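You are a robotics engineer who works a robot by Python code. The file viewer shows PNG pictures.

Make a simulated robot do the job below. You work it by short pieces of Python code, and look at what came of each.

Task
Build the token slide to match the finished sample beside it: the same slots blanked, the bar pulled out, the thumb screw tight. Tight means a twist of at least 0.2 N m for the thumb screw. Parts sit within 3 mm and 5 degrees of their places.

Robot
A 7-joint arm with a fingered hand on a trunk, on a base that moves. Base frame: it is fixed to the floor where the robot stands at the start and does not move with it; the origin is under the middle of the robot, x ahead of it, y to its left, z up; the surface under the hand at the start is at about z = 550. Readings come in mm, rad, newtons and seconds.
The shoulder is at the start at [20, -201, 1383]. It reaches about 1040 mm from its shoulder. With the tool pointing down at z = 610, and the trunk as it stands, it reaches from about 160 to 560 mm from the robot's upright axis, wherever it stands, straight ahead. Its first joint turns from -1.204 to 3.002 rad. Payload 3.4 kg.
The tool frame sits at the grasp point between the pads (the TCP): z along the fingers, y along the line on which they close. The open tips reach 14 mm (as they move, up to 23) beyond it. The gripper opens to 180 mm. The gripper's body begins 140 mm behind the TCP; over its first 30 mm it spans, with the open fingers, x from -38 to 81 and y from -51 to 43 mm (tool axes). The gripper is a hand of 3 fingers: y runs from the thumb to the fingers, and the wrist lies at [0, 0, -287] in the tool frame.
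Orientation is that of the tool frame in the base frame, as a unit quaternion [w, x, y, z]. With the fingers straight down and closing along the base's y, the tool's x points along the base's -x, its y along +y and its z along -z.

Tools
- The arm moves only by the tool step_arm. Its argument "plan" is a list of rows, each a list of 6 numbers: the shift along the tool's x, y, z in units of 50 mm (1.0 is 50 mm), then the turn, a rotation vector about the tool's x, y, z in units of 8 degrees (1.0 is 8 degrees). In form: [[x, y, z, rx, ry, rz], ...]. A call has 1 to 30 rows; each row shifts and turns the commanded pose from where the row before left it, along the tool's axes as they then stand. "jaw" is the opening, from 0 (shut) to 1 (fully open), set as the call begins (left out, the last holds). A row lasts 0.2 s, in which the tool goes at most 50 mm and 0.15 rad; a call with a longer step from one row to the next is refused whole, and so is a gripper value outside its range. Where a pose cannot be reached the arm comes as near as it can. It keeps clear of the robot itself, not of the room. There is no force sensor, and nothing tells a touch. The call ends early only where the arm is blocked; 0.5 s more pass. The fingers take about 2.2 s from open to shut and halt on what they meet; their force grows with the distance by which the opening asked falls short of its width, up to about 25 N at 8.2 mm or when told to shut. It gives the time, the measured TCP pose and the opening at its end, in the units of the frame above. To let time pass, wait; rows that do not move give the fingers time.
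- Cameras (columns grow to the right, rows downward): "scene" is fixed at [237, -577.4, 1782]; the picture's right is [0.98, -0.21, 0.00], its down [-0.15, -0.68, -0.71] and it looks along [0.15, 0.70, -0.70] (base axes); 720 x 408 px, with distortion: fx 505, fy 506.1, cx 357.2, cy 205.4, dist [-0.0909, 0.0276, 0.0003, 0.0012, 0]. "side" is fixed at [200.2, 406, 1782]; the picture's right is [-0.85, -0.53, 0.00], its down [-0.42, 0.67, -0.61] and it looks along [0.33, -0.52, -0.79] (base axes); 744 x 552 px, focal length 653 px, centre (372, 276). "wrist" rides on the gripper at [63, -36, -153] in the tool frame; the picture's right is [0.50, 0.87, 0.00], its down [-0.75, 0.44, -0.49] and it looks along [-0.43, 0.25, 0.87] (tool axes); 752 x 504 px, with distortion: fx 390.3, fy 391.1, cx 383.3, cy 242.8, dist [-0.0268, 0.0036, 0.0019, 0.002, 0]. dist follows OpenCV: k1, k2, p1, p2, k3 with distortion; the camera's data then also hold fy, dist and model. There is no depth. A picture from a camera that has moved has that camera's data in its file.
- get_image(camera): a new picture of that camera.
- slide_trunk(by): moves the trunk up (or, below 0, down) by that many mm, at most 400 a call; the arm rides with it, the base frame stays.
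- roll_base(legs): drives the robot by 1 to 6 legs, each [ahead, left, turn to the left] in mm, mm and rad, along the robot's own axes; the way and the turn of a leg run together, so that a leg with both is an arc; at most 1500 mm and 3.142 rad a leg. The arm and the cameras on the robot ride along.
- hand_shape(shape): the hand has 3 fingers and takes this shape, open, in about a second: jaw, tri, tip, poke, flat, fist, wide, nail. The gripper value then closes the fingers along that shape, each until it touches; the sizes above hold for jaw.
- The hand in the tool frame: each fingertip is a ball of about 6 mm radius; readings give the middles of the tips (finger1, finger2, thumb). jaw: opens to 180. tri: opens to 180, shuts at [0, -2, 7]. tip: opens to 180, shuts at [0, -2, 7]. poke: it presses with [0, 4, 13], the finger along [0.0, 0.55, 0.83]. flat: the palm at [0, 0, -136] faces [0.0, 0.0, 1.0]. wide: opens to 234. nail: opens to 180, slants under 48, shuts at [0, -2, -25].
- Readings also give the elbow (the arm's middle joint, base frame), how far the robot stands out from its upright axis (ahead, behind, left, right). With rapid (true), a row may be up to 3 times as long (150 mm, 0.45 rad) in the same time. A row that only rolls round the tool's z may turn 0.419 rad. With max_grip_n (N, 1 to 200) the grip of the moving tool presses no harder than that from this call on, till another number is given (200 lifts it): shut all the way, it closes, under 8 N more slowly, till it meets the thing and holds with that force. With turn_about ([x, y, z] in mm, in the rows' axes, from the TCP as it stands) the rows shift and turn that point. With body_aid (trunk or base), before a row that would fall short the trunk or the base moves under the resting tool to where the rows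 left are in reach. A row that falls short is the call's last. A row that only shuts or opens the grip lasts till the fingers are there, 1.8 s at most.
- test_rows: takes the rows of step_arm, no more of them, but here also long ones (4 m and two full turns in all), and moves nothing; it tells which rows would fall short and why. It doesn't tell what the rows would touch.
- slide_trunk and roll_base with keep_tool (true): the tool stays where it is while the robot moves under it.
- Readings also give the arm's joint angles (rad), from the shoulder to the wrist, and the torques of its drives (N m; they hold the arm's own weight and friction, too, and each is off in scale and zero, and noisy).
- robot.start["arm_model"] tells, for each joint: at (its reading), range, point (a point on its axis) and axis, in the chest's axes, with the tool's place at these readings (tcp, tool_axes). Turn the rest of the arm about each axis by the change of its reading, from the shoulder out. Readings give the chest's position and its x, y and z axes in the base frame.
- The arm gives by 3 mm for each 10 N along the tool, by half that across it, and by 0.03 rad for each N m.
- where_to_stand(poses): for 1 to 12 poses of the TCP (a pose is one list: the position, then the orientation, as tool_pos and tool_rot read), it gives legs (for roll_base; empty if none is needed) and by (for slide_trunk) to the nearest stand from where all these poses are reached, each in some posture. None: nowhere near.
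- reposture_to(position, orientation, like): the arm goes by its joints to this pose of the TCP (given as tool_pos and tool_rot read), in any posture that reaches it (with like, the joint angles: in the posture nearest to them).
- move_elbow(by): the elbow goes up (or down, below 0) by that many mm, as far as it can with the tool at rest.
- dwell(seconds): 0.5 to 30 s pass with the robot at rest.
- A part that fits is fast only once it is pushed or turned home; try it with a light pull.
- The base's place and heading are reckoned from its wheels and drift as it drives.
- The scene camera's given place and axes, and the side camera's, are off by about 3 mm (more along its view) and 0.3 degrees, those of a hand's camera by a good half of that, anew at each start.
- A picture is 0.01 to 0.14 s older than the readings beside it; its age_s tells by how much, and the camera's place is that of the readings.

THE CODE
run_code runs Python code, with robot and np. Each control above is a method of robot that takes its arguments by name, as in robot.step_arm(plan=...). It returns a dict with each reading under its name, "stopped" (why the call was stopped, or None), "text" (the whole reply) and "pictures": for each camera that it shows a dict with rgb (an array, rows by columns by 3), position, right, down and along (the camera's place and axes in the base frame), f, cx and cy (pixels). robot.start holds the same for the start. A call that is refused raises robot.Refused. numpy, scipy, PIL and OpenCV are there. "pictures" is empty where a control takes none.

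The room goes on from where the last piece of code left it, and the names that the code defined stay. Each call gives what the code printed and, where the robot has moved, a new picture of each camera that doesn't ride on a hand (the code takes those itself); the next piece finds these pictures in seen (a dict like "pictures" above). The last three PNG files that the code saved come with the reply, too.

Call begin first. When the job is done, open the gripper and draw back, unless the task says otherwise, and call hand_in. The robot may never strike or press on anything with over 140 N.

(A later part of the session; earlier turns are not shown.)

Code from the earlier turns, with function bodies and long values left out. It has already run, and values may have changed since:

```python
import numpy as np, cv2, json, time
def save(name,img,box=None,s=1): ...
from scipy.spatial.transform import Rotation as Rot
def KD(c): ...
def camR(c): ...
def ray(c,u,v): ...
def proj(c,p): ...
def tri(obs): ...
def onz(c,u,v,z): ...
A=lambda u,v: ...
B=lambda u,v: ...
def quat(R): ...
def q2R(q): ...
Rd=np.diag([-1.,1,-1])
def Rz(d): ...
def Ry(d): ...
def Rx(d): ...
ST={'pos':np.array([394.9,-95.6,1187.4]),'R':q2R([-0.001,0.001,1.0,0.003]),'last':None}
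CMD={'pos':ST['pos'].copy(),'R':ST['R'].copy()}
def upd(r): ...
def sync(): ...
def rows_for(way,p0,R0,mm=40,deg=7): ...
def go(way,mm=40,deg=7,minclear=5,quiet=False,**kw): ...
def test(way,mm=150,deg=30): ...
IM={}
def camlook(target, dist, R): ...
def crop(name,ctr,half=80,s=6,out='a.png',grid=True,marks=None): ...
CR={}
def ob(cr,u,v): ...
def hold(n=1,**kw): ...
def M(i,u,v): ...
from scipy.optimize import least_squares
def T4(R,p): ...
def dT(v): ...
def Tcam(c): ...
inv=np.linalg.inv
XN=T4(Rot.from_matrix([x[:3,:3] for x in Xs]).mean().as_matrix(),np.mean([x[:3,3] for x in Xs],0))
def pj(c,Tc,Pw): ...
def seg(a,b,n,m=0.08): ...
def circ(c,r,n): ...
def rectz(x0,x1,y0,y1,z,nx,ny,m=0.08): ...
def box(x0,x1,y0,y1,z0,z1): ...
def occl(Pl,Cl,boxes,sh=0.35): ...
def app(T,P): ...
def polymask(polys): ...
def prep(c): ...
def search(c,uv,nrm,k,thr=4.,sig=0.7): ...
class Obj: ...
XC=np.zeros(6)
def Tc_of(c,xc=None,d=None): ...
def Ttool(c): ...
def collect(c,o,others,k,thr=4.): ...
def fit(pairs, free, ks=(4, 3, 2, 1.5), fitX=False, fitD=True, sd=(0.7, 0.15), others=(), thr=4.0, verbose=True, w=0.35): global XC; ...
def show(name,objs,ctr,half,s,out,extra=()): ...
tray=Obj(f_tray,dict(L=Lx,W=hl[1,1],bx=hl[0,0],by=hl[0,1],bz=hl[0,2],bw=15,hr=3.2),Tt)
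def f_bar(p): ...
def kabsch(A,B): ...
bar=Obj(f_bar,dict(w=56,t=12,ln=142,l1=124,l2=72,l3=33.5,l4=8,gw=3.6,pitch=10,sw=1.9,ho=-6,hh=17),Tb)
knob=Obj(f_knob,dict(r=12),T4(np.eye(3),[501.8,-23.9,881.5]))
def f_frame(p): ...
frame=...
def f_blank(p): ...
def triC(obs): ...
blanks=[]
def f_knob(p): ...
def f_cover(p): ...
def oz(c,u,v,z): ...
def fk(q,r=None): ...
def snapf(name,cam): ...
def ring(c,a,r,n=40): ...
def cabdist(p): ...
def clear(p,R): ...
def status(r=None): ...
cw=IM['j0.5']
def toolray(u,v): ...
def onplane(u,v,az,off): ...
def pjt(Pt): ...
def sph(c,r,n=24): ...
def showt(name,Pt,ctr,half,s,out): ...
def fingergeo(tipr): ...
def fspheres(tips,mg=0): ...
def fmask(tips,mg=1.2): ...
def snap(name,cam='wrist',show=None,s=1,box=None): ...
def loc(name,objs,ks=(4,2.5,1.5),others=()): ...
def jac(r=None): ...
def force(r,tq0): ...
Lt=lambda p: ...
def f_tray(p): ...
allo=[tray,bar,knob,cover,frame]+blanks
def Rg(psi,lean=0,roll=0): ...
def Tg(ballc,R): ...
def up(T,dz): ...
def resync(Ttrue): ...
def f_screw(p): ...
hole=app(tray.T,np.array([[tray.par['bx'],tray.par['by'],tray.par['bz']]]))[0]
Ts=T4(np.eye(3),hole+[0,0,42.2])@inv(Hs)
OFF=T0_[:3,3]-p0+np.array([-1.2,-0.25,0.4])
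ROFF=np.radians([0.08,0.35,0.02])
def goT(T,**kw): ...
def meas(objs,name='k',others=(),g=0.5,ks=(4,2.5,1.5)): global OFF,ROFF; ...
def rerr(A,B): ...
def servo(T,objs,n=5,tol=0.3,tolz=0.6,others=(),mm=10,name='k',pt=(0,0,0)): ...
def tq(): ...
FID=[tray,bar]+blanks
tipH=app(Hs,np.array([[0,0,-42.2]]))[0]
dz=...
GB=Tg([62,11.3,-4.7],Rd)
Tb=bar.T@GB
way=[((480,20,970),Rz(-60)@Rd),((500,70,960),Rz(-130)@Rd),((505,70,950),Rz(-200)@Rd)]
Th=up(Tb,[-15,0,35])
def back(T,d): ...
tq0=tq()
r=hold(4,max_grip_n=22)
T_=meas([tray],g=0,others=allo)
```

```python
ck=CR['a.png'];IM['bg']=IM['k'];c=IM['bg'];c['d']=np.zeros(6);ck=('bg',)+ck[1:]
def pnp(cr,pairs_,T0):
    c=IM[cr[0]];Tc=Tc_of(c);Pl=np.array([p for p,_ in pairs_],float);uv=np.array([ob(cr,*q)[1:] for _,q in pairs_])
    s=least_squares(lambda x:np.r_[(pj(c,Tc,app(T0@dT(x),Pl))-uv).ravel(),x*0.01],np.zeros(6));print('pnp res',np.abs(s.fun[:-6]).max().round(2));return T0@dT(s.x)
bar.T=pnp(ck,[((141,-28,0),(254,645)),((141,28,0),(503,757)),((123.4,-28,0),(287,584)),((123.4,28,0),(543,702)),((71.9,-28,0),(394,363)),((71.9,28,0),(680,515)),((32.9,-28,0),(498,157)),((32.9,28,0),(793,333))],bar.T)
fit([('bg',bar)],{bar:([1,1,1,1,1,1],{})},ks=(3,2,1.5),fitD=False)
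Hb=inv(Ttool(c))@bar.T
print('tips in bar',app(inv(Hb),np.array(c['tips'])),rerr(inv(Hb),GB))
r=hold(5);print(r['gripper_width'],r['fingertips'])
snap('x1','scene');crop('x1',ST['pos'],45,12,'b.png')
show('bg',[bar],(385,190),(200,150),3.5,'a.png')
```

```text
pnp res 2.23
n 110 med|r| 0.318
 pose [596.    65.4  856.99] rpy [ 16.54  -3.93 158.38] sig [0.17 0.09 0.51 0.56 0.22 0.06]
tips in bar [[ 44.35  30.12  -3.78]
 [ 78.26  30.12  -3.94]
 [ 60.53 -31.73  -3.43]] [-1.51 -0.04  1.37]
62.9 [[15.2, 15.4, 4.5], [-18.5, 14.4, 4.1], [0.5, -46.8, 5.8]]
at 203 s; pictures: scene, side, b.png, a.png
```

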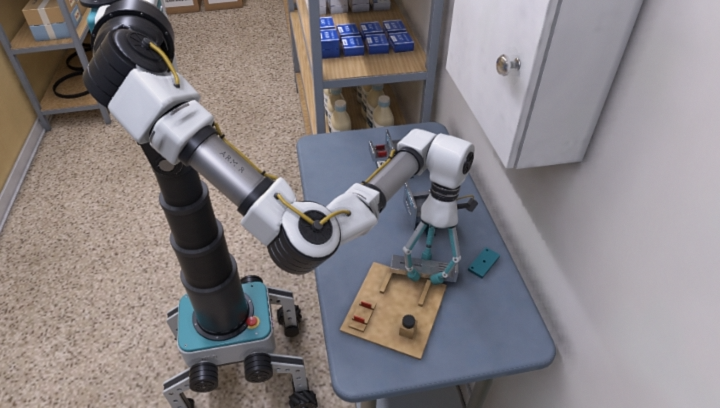

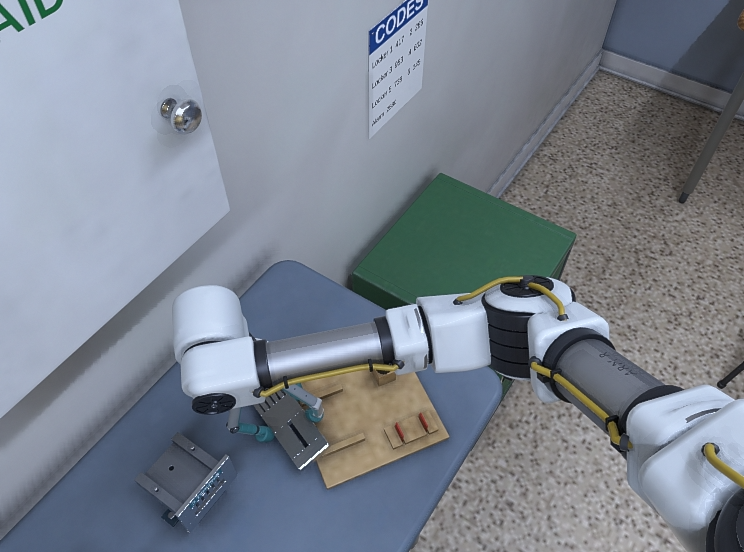

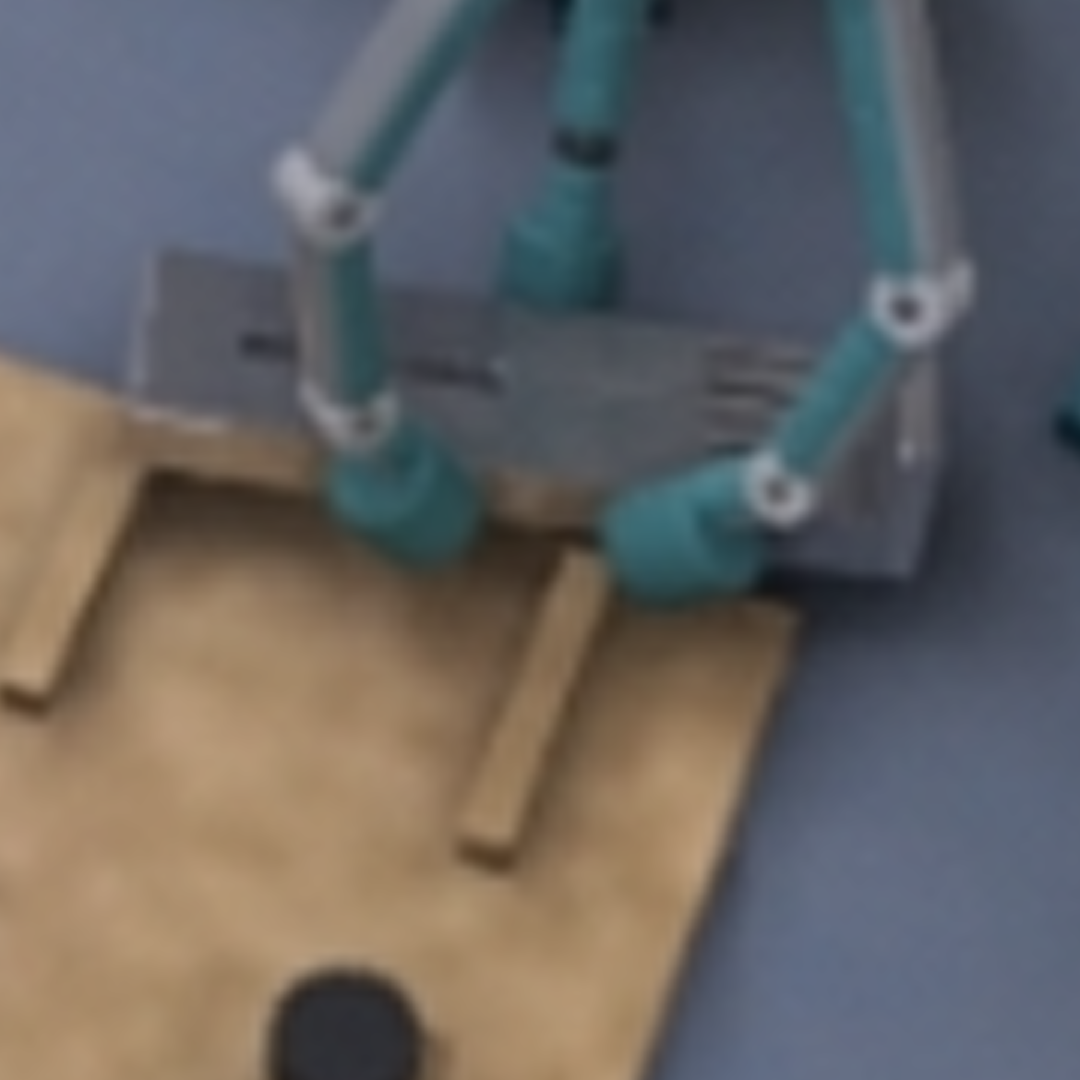

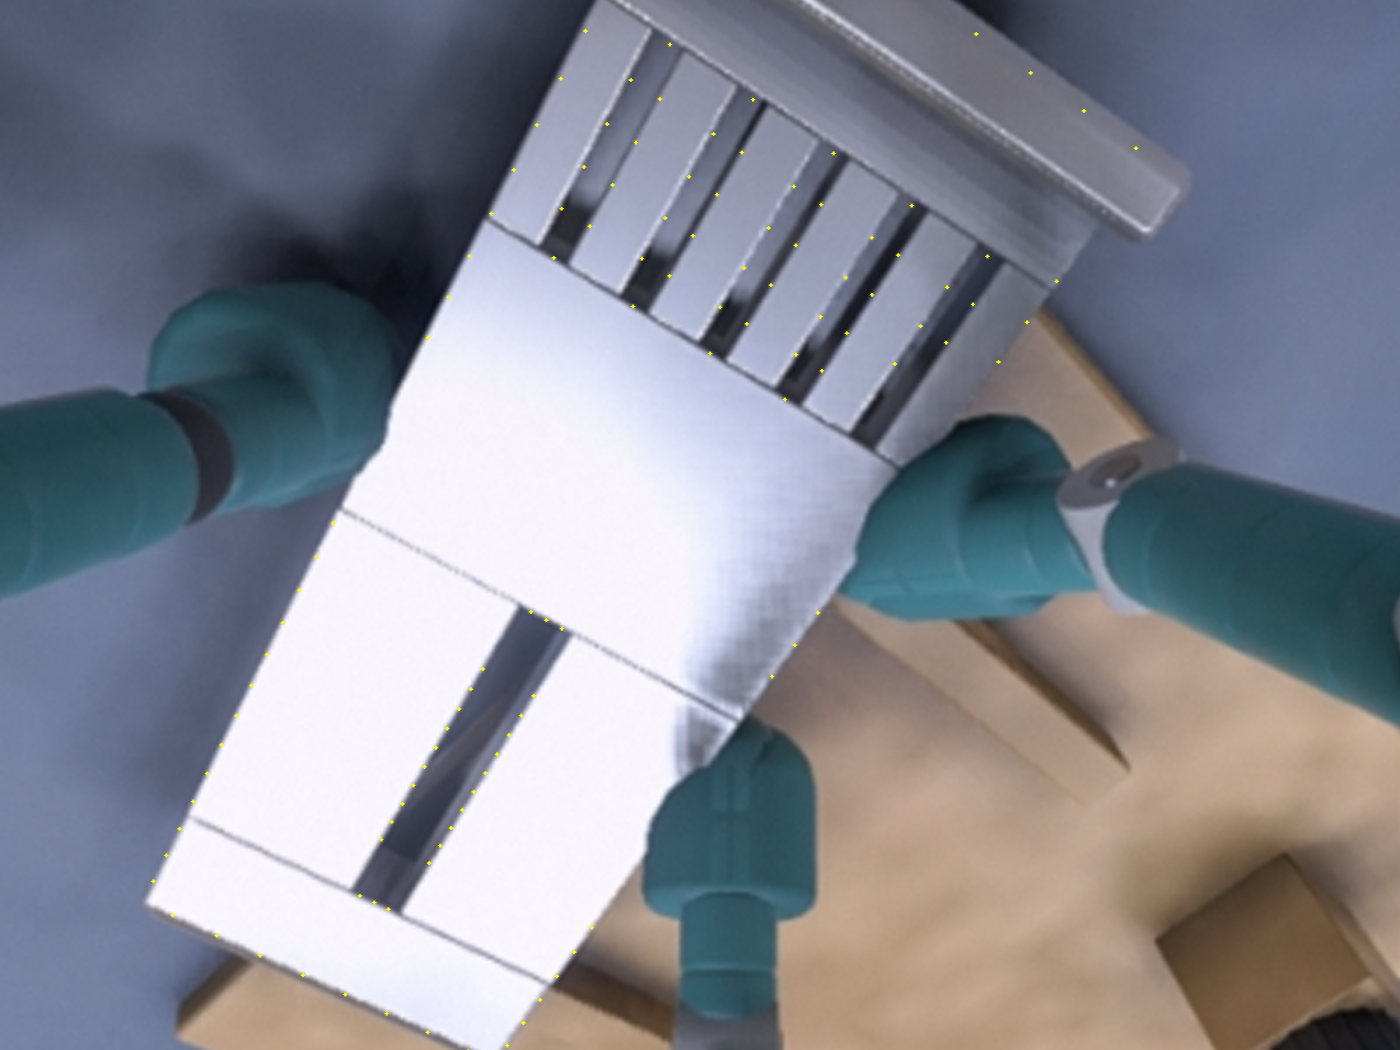

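```python
def inhand(o,H,name='k',ks=(5,3,2,1.5),sig=(1.5,1.5,1.5,2,2,2),verbose=False,others=()):
    c=IM[name];o.T=Ttool(c)@H
    rr=fit([(name,o)],{o:(list(sig),{})},ks=ks,fitD=False,verbose=verbose,others=others);H2=inv(Ttool(c))@o.T
    D_=inv(H)@H2;print('  in-hand change',D_[:3,3],np.degrees(Rot.from_matrix(D_[:3,:3]).as_rotvec()),len(rr),np.median(np.abs(rr)).round(2));return H2
tq0=tq()
r=goT(up(Tb,[0,0,5]),mm=2.5);snap('k');Hb=inhand(bar,Hb);print(force(r,tq0),r['fingertips'])
r=goT(up(Tb,[-3,0,16]),mm=4);snap('k');Hb=inhand(bar,Hb);print(force(r,tq0),r['fingertips'])
r=hold(8);snap('k');Hb=inhand(bar,Hb);print(force(r,tq0),r['fingertips'])
show('k',[bar],(385,190),(200,170),3,'a.png')
```

```text
t 203.6 pos [536.1  74.2 869.1] err [ 1.05  2.35 -1.13] rerr [0.41 0.18 0.19] w 64.1 q [ 0.81  0.68 -1.08  1.59  0.95 -1.81  2.68] elb [ 257.  -37. 1174.] stop None
  in-hand change [-0.58 -1.68  2.24] [-0.79  0.55 -0.77] 121 0.19
[ 0.84  1.34 -3.66] [[14.0, 14.3, 3.9], [-20.1, 13.2, 4.1], [0.1, -49.1, 6.1]]
t 204.5 pos [532.5  73.5 881.7] err [0.45 1.65 0.47] rerr [0.29 0.19 0.08] w 64.1 q [ 0.81  0.7  -1.06  1.62  0.96 -1.83  2.68] elb [ 257.  -42. 1178.] stop None
  in-hand change [ 0.01 -0.07  0.31] [-0.16  0.11  0.  ] 121 0.14
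[ 0.57  1.37 -4.64] [[14.0, 14.3, 3.9], [-20.1, 13.2, 4.1], [0.1, -49.1, 6.1]]
  in-hand change [-0.12 -0.04 -0.51] [-0.52 -0.28  0.11] 119 0.17
[-0.2   1.21 -3.21] [[15.2, 14.2, 5.4], [-19.5, 12.9, 5.2], [0.1, -49.1, 6.1]]
at 206 s; pictures: scene, side, a.png
```

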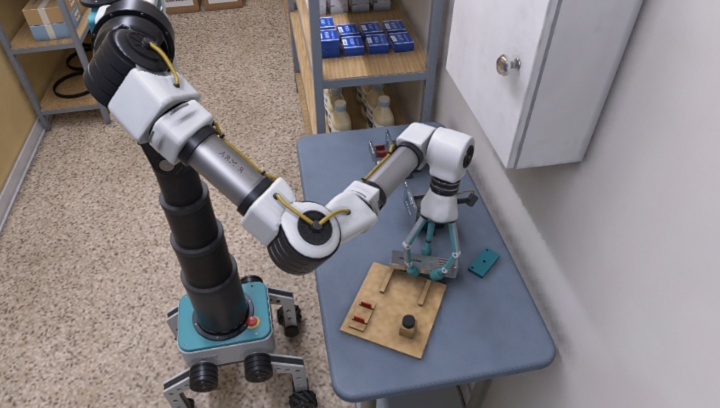

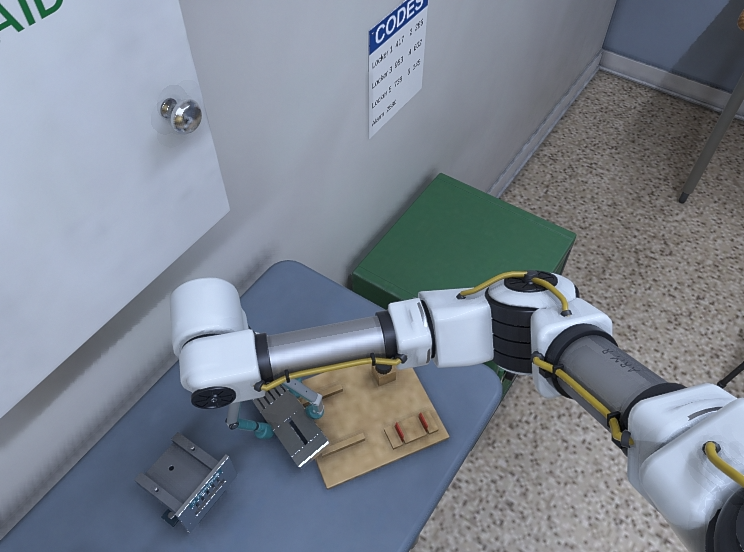

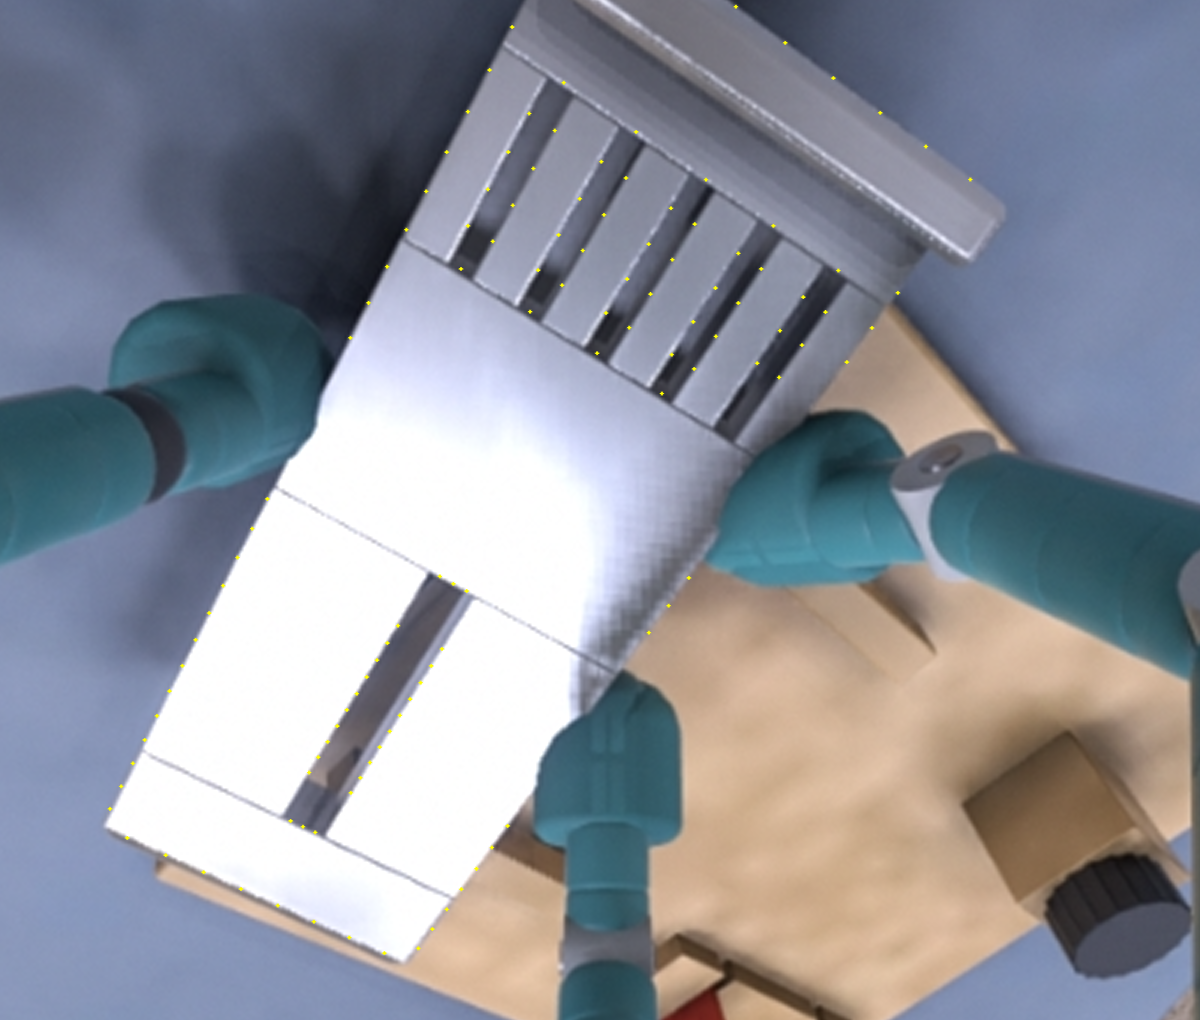

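```python
ZT=839.6
def forobj(Tobj,H): return Tobj@inv(H)
def pose(T): return (T[:3,3]-OFF,Rot.from_rotvec(-ROFF).as_matrix()@T[:3,:3])
def barat(c,yaw):  # bar with its point (62,0,0) at c
    return T4(Rz(yaw),np.array(c,float)-Rz(yaw)@[62,0,0])
way=[pose(up(Tb,[-15,5,30])),pose(forobj(barat((470,130,900),159),Hb)),pose(forobj(barat((425,200,895),150),Hb)),pose(forobj(barat((425,200,895),75),Hb)),pose(forobj(barat((425,215,895),-2),Hb))]
go(way,mm=20,deg=6)
snap('k');Hb=inhand(bar,Hb)
Tpl=barat((432,245,ZT+12),-2)
r=goT(forobj(up(Tpl,10),Hb),mm=15);T_=meas([frame],g=0.5,others=[bar]);Hb=inhand(bar,Hb);print(ST['n'],bar.T[:3,3],Rot.from_matrix(bar.T[:3,:3]).as_euler('xyz',degrees=True))
tq0=tq()
for dz in[5,3,2,1,0,-1,-2]:
    r=goT(forobj(up(Tpl,dz),Hb),mm=4,quiet=True);f=force(r,tq0);print(dz,f)
    if f[2]>3.5 and dz<3: break
snap('k');Hb=inhand(bar,Hb);print(bar.T[:3,3],Rot.from_matrix(bar.T[:3,:3]).as_euler('xyz',degrees=True))
show('k',[bar,frame],(385,260),(260,220),2.2,'a.png')
```

```text
t 209.7 pos [415.3 185.2 892.7] err [ -7.09 -44.47  -0.74] rerr [  0.6    1.29 142.89] w 62.9 q [ 0.23  0.52 -0.55  2.16  0.63 -2.02  3.02] elb [ 121.   10. 1052.] stop None
  in-hand change [ 0.03 -0.1  -0.86] [ 0.09 -0.16  0.1 ] 119 0.39
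t 210.7 pos [390.1 165.2 861.2] err [-39.29 -94.47   0.5 ] rerr [  0.24   1.17 142.98] w 62.9 q [ 0.12  0.57 -0.53  2.18  0.58 -1.92  2.99] elb [  84.   -7. 1057.] stop None
numpy/_core/fromnumeric.py:3860: RuntimeWarning: Mean of empty slice.
  return _methods._mean(a, axis=axis, dtype=dtype,
numpy/_core/_methods.py:144: RuntimeWarning: invalid value encountered in scalar divide
  ret = ret.dtype.type(ret / rcount)
  in-hand change [-0.01 -0.05  0.01] [0.13 0.01 0.02] 120 0.28
(0, np.float64(nan)) [448.11 140.75 861.61] [  0.21   0.26 141.04]
5 [-0.26 -0.62  2.44]
3 [-1.07 -0.79  7.08]
2 [-0.17  0.95  6.47]
  in-hand change [1.1  0.52 2.56] [-0.17  2.46 -0.36] 117 0.23
[448.39 138.52 857.02] [ -0.09   2.88 140.74]
at 212 s; pictures: scene, side, a.png
```

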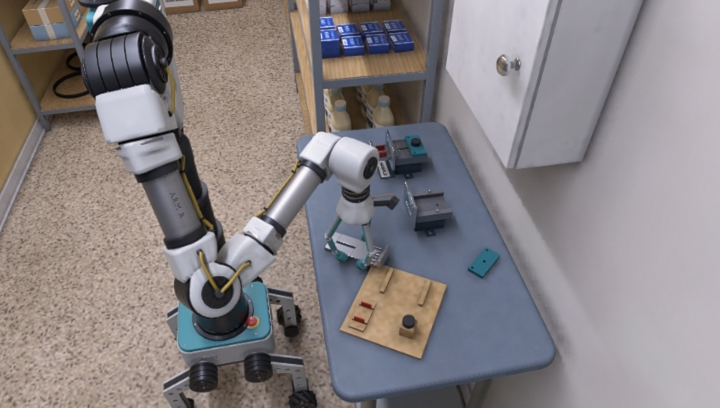

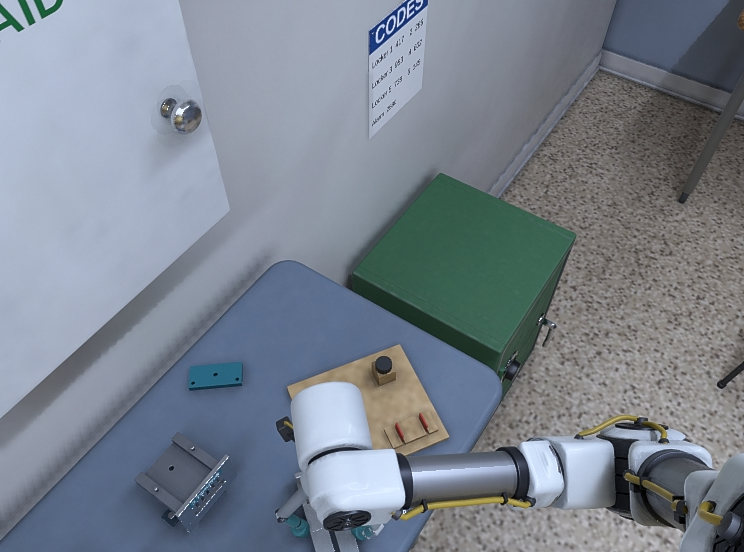

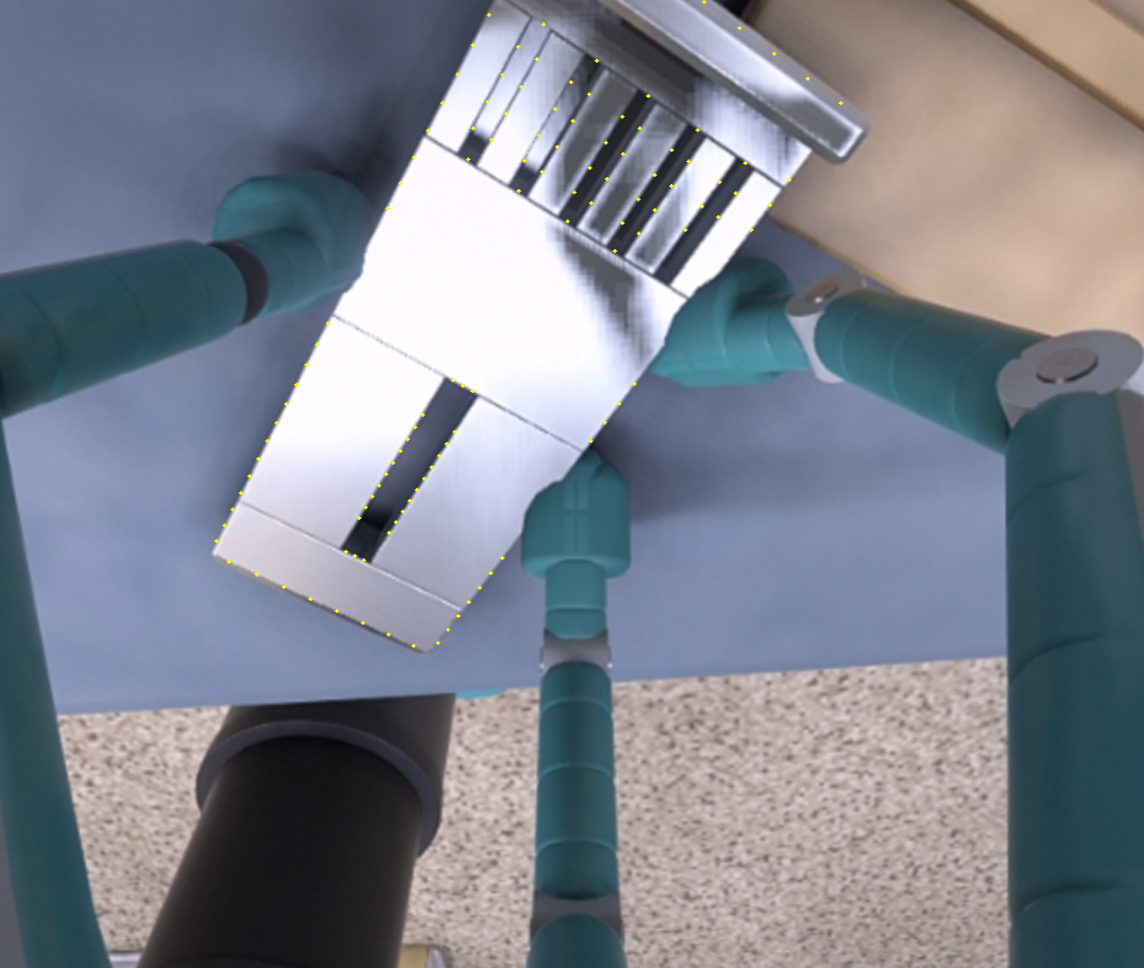

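```python
print(ST['last']['text'][:400])
def go(way,mm=40,deg=7,minclear=5,quiet=False,maxerr=(9,3),**kw):
    if isinstance(way,tuple): way=[way]
    rows,poses=rows_for(way,CMD['pos'],CMD['R'],mm,deg)
    c=min(clear(p,R) for p,R in poses)
    if c<minclear: raise Exception('cabinet clearance %.1f'%c)
    for i in range(0,len(rows),30):
        if len(rows)>3:
            tx=robot.test_rows(plan=rows[i:i+30])['text']
            if 'every row is in reach' not in tx: raise Exception(tx)
        r=robot.step_arm(plan=rows[i:i+30],**kw); upd(r)
        CMD['pos'],CMD['R']=poses[min(i+30,len(rows))-1]
        bad=np.linalg.norm(ST['pos']-CMD['pos'])>maxerr[0] or np.degrees(Rot.from_matrix(ST['R']@CMD['R'].T).magnitude())>maxerr[1]
        if r['stopped'] or bad or 'short' in r['text']:
            status(r); print(r['text'][:500]); sync(); raise Exception('stopped or fell short')
    if not quiet: status(r)
    return r
sync();OFF=np.zeros(3);ROFF=np.zeros(3)
go((CMD['pos']+[0,0,12],CMD['R']),mm=6)
go((CMD['pos']+[25,25,25],CMD['R']),mm=15)
snap('k');Hb=inhand(bar,Hb)
way=[pose(forobj(barat((425,200,895),y),Hb)) for y in(180,250,320)]+[pose(forobj(barat((425,215,895),-2),Hb))]
go(way,mm=20,deg=6)
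r=robot.move_elbow(by=120);upd(r);status()
snap('k');Hb=inhand(bar,Hb);print('tips in bar',app(inv(Hb),np.array(r['fingertips'])))
```

```text
t: 212.4
tool_pos: [390.5, 164.3, 855.6]
tool_rot: [-0.001, 0.948, -0.318, 0.001]
gripper_width: 62.9
shape: jaw
fingertips: [[15.4, 13.9, 3.9], [-21.9, 12.6, 4.7], [0.1, -49.1, 6.1]]
joint angles: [0.108, 0.569, -0.525, 2.164, 0.572, -1.897, 2.976]
joint torques: [9.74, 5.96, 2.86, 6.65, -0.45, 0.16, 0.04]
elbow: [80.2, -10.0, 1055.3]
joints allow a turn about the tool's z of: [0.175, -6.283]
tru
t 213.3 pos [390.7 163.2 864.2] err [ 0.2 -1.1 -3.4] rerr [-0.04  0.25 -0.11] w 62.6 q [ 0.12  0.56 -0.52  2.18  0.58 -1.93  2.98] elb [  82.   -8. 1057.] stop None
t 214.6 pos [414.2 186.5 889.9] err [-1.3 -2.8 -2.7] rerr [0.33 0.25 0.  ] w 62.6 q [ 0.22  0.5  -0.54  2.16  0.61 -2.01  3.01] elb [ 117.   15. 1050.] stop None
  in-hand change [ 0.53 -0.3  -1.48] [-0.41 -1.27  0.35] 114 0.3
t 223.4 pos [422.2 232.8 891.6] err [-0.28  0.18 -4.32] rerr [ 0.41  0.36 -0.12] w 62.6 q [ 0.84  0.85 -1.36  2.2   0.96 -1.54 -0.27] elb [ 228.  -82. 1202.] stop None
t 225.2 pos [422.5 232.6 891.6] err [ 0.02 -0.02 -4.32] rerr [ 0.41  0.36 -0.12] w 62.6 q [ 1.42  0.84 -2.04  2.21  1.09 -1.17 -0.07] elb [ 293.  -83. 1330.] stop None
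  in-hand change [-0.24 -0.14 -0.96] [-0.12 -1.28  0.16] 113 0.23
tips in bar [[ 43.68  31.17  -4.67]
 [ 80.71  30.78  -3.93]
 [ 60.58 -31.54  -5.88]]
at 225 s; pictures: scene, side
```

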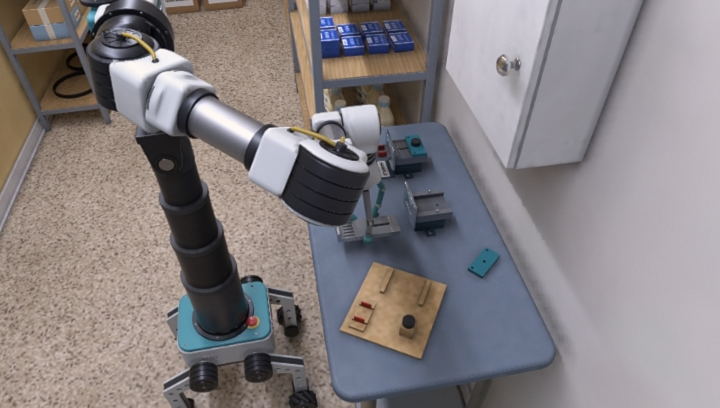

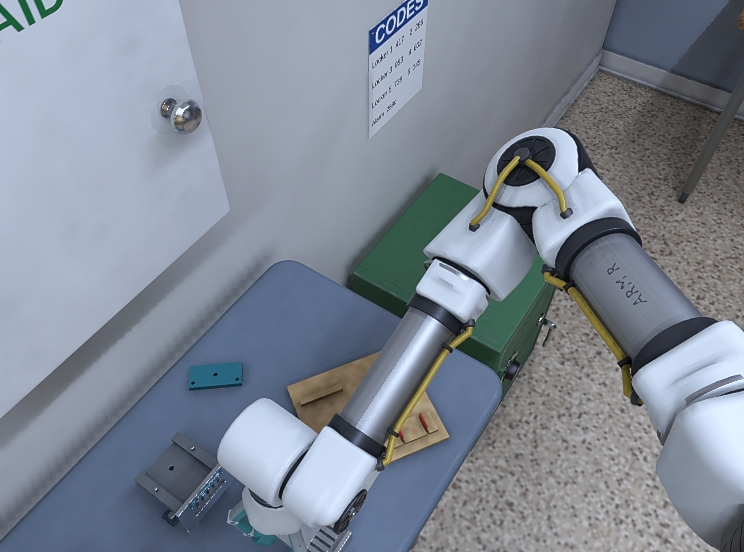

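```python
OFF=np.array([0,0,-4.0]);ROFF=np.radians([.3,.3,-.1])
Tpl=barat((432,245,ZT+12),-2)
r=goT(forobj(up(Tpl,10),Hb),mm=15);T_=meas([frame],g=0.5,others=[bar]);Hb=inhand(bar,Hb);print(ST['n'],bar.T[:3,3],Rot.from_matrix(bar.T[:3,:3]).as_euler('xyz',degrees=True))
goT(forobj(up(Tpl,6),Hb),mm=4,quiet=True);tq0=tq()
for dz in[4,2.5,1.5,0.5,-0.5,-1.5]:
    r=goT(forobj(up(Tpl,dz),Hb),mm=4,quiet=True);f=force(r,tq0);print(dz,ST['pos'],f)
    if f[2]>2.5 and dz<3: break
snap('k');Hb=inhand(bar,Hb);print(bar.T[:3,3],Rot.from_matrix(bar.T[:3,:3]).as_euler('xyz',degrees=True))
r=hold(2,max_grip_n=6);print(r['fingertips'])
r=hold(2,jaw=0.45);print(r['fingertips']);r=hold(1,jaw=0.55);print(r['fingertips'])
go((CMD['pos']+[0,0,40],CMD['R']),mm=12)
T_=meas([frame],g=0.3,others=[bar]);fit([('k',bar)],{bar:([2,2,2,2,2,2],{})},ks=(8,5,3,2,1.5),fitD=False)
show('k',[bar,frame],(385,260),(260,220),2.2,'a.png')
```

```text
t 226.5 pos [428.7 261.8 864.6] err [-1.09 -0.78 -1.59] rerr [ 0.44  0.07 -0.05] w 62.6 q [ 1.37  0.73 -2.03  2.12  1.09 -1.16 -0.04] elb [ 313.  -49. 1308.] stop None
  in-hand change [-1.39 -0.04  0.65] [-1.84  0.    0.02] 136 0.19
(48, np.float64(0.21)) [368.08 246.04 863.85] [-1.98 -0.19 -1.87]
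4 [430.9 261.2 856.9] [0.22 0.35 0.06]
2.5 [431.7 263.2 854.7] [ 0.56 -0.15 -1.45]
1.5 [431.9 263.5 854.6] [-0.46 -1.16  2.45]
0.5 [431.9 263.5 854.4] [-0.91 -1.36  3.87]
  in-hand change [-0.06 -0.07  0.22] [0.12 0.25 0.04] 135 0.22
[370.15 247.45 853.5 ] [ 0.03  0.46 -1.93]
[[23.2, 15.8, 5.2], [-30.0, 17.2, 6.4], [-0.1, -47.7, 6.2]]
[[41.1, 23.3, 7.5], [-39.5, 22.6, 6.6], [-0.1, -54.2, 8.2]]
[[47.8, 28.3, 7.4], [-47.7, 27.6, 7.1], [-0.2, -62.9, 6.9]]
t 238.4 pos [432.9 262.3 891.6] err [ 1.41 -0.75 -4.13] rerr [0.27 0.29 0.01] w 100.5 q [ 1.42  0.77 -2.01  2.16  1.15 -1.16 -0.07] elb [ 306.  -63. 1325.] stop None
n 151 med|r| 0.113
 pose [369.81 247.02 849.43] rpy [-0.29 -0.41  0.72] sig [0.11 0.09 0.46 0.41 0.23 0.06]
at 238 s; pictures: scene, side, a.png
```

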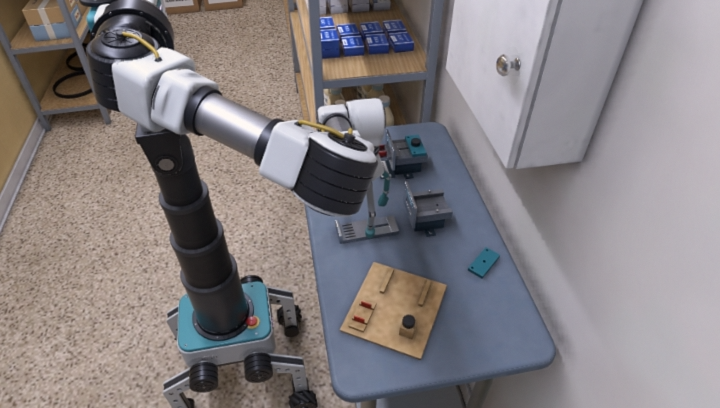

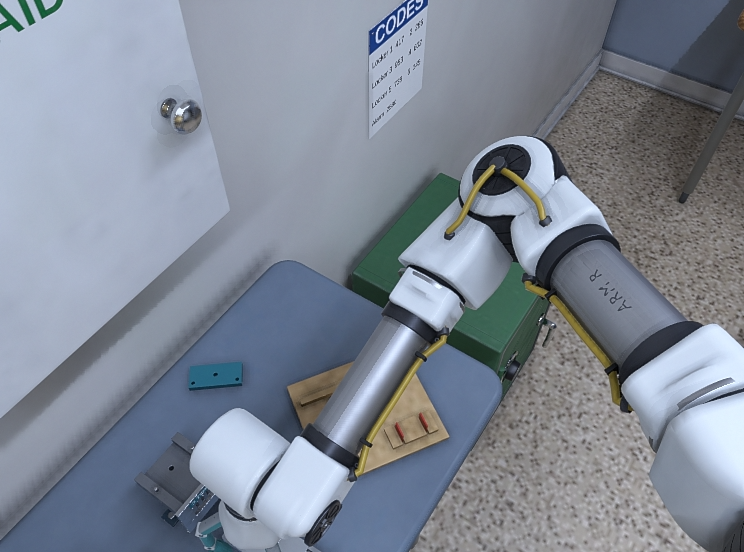

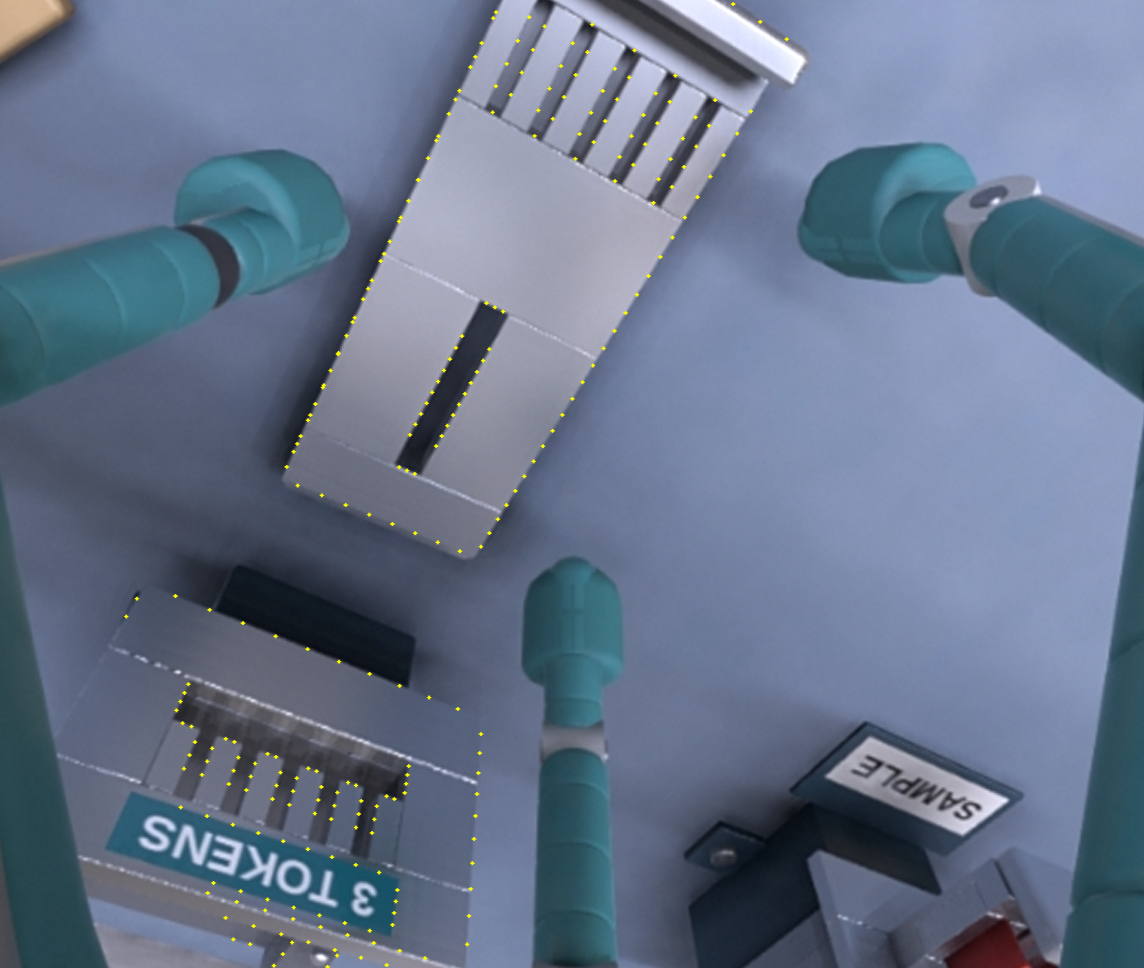

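```python
_K,_D=KD(cw);_uu,_vv=np.meshgrid(np.arange(0,752,2)+.5,np.arange(0,504,2)+.5)
_p=cv2.undistortPoints(np.dstack([_uu,_vv]).reshape(-1,1,2),_K,_D)[:,0];_X=XN@dT(XC)
_d=np.c_[_p,np.ones(len(_p))]@_X[:3,:3].T;_d/=np.linalg.norm(_d,axis=1)[:,None];_o=_X[:3,3]
def fcaps(tips):
    C=[]
    for az,t in zip((30,150,270),tips):
        t=np.array(t,float);e=np.array([np.cos(np.radians(az)),np.sin(np.radians(az)),0]);n=np.array([-e[1],e[0],0]);tr=t@e;tl=t@n
        b,m,d,tp=fingergeo(tr);dz=np.array([0,t[2]-7]);tp=tp+dz;d=d+dz*.7
        u=(d-tp)/np.linalg.norm(d-tp);o=np.array([-u[1],u[0]])
        P_=lambda p:e*p[0]+[0,0,p[1]]+n*tl*(p[1]+132)/139
        C+=[(P_(np.array([36,-132.])),P_(m),9.3),(P_(m),P_(d),8.3),(P_(d),P_(tp),6.6),(P_(tp+o*4.5+u*4.5),P_(tp+o*4.5+u*12),10.9)]
    return C
def fmask(tips,mg=1.0):
    m=np.zeros(len(_d),bool)
    for a,b,r in fcaps(tips):
        A_=a-_o;B_=b-a;Ap=A_-(_d@A_)[:,None]*_d;Bp_=B_-(_d@B_)[:,None]*_d
        s=np.clip(-(Ap*Bp_).sum(1)/(Bp_*Bp_).sum(1),0,1)
        m|=np.linalg.norm(Ap+s[:,None]*Bp_,axis=1)<r+mg
    return cv2.resize(m.reshape(_uu.shape).astype(np.uint8),(752,504),interpolation=cv2.INTER_NEAREST)>0
def showmask(n,out):
    c=IM[n];im=c['rgb'].copy();m=fmask(c['tips']).astype(np.uint8);im[m-cv2.erode(m,np.ones((3,3)))>0]=(255,255,0);return im
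save('a.png',np.hstack([showmask('kh',0),showmask('bg',0)]))
hold(1,jaw=1.0,max_grip_n=200)
BV=[]
for i,(yaw,ln,tg,dd) in enumerate([(-30,0,(440,247,850),235),(-90,0,(420,247,850),225),(30,0,(420,247,850),225),(90,0,(410,247,850),215),(-30,0,(400,247,850),225)]):
    R=Rz(yaw)@Rd;goT(T4(R,camlook(tg,dd,R)),quiet=True,deg=8);hold(2);snap('w%d'%i);BV.append('w%d'%i)
TW=[]
for i,(yaw,tg,dd) in enumerate([(-66,(400,10,860),250),(-20,(400,10,860),240),(-110,(390,10,860),240)]):
    R=Rz(yaw)@Rd;goT(T4(R,camlook(tg,dd,R)),quiet=True,deg=8);hold(2);snap('u%d'%i);TW.append('u%d'%i)
status()
bar.T=T4(Rz(0.72),[369.8,247,851.6])
fit([(n,bar) for n in BV]+[(n,frame) for n in BV[:1]],{bar:([2,2,2,.01,.01,1],{k:.3 for k in bar.par if k!='l4'})},ks=(4,3,2,1.5),others=[frame],sd=(.6,.1))
show('u0',[tray]+blanks,(385,230),(260,190),2.5,'b.png');show('w4',[bar],(385,230),(130,130),4,'c.png')
```

```text
t 262.6 pos [380.4  56.9 914.5] err [-0.67  0.56 -4.34] rerr [ 0.53  0.45 -0.06] w 180.1 q [ 1.28  1.32 -1.83  2.29  1.13 -1.22  1.41] elb [ 136. -180. 1336.] stop None
n 799 med|r| 0.101
 pose [369.59 246.84 850.41] rpy [ 0.   -0.    0.72] sig [0.22 0.17 0.35 0.01 0.01 0.05]
  {'w': 56.27, 't': 11.92, 'ln': 141.09, 'l1': 123.27, 'l2': 71.8, 'l3': 32.96, 'gw': 3.65, 'pitch': 10.05, 'sw': 1.72, 'ho': -7.4, 'hh': 17.63}
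at 263 s; pictures: scene, side, a.png, b.png, c.png
```

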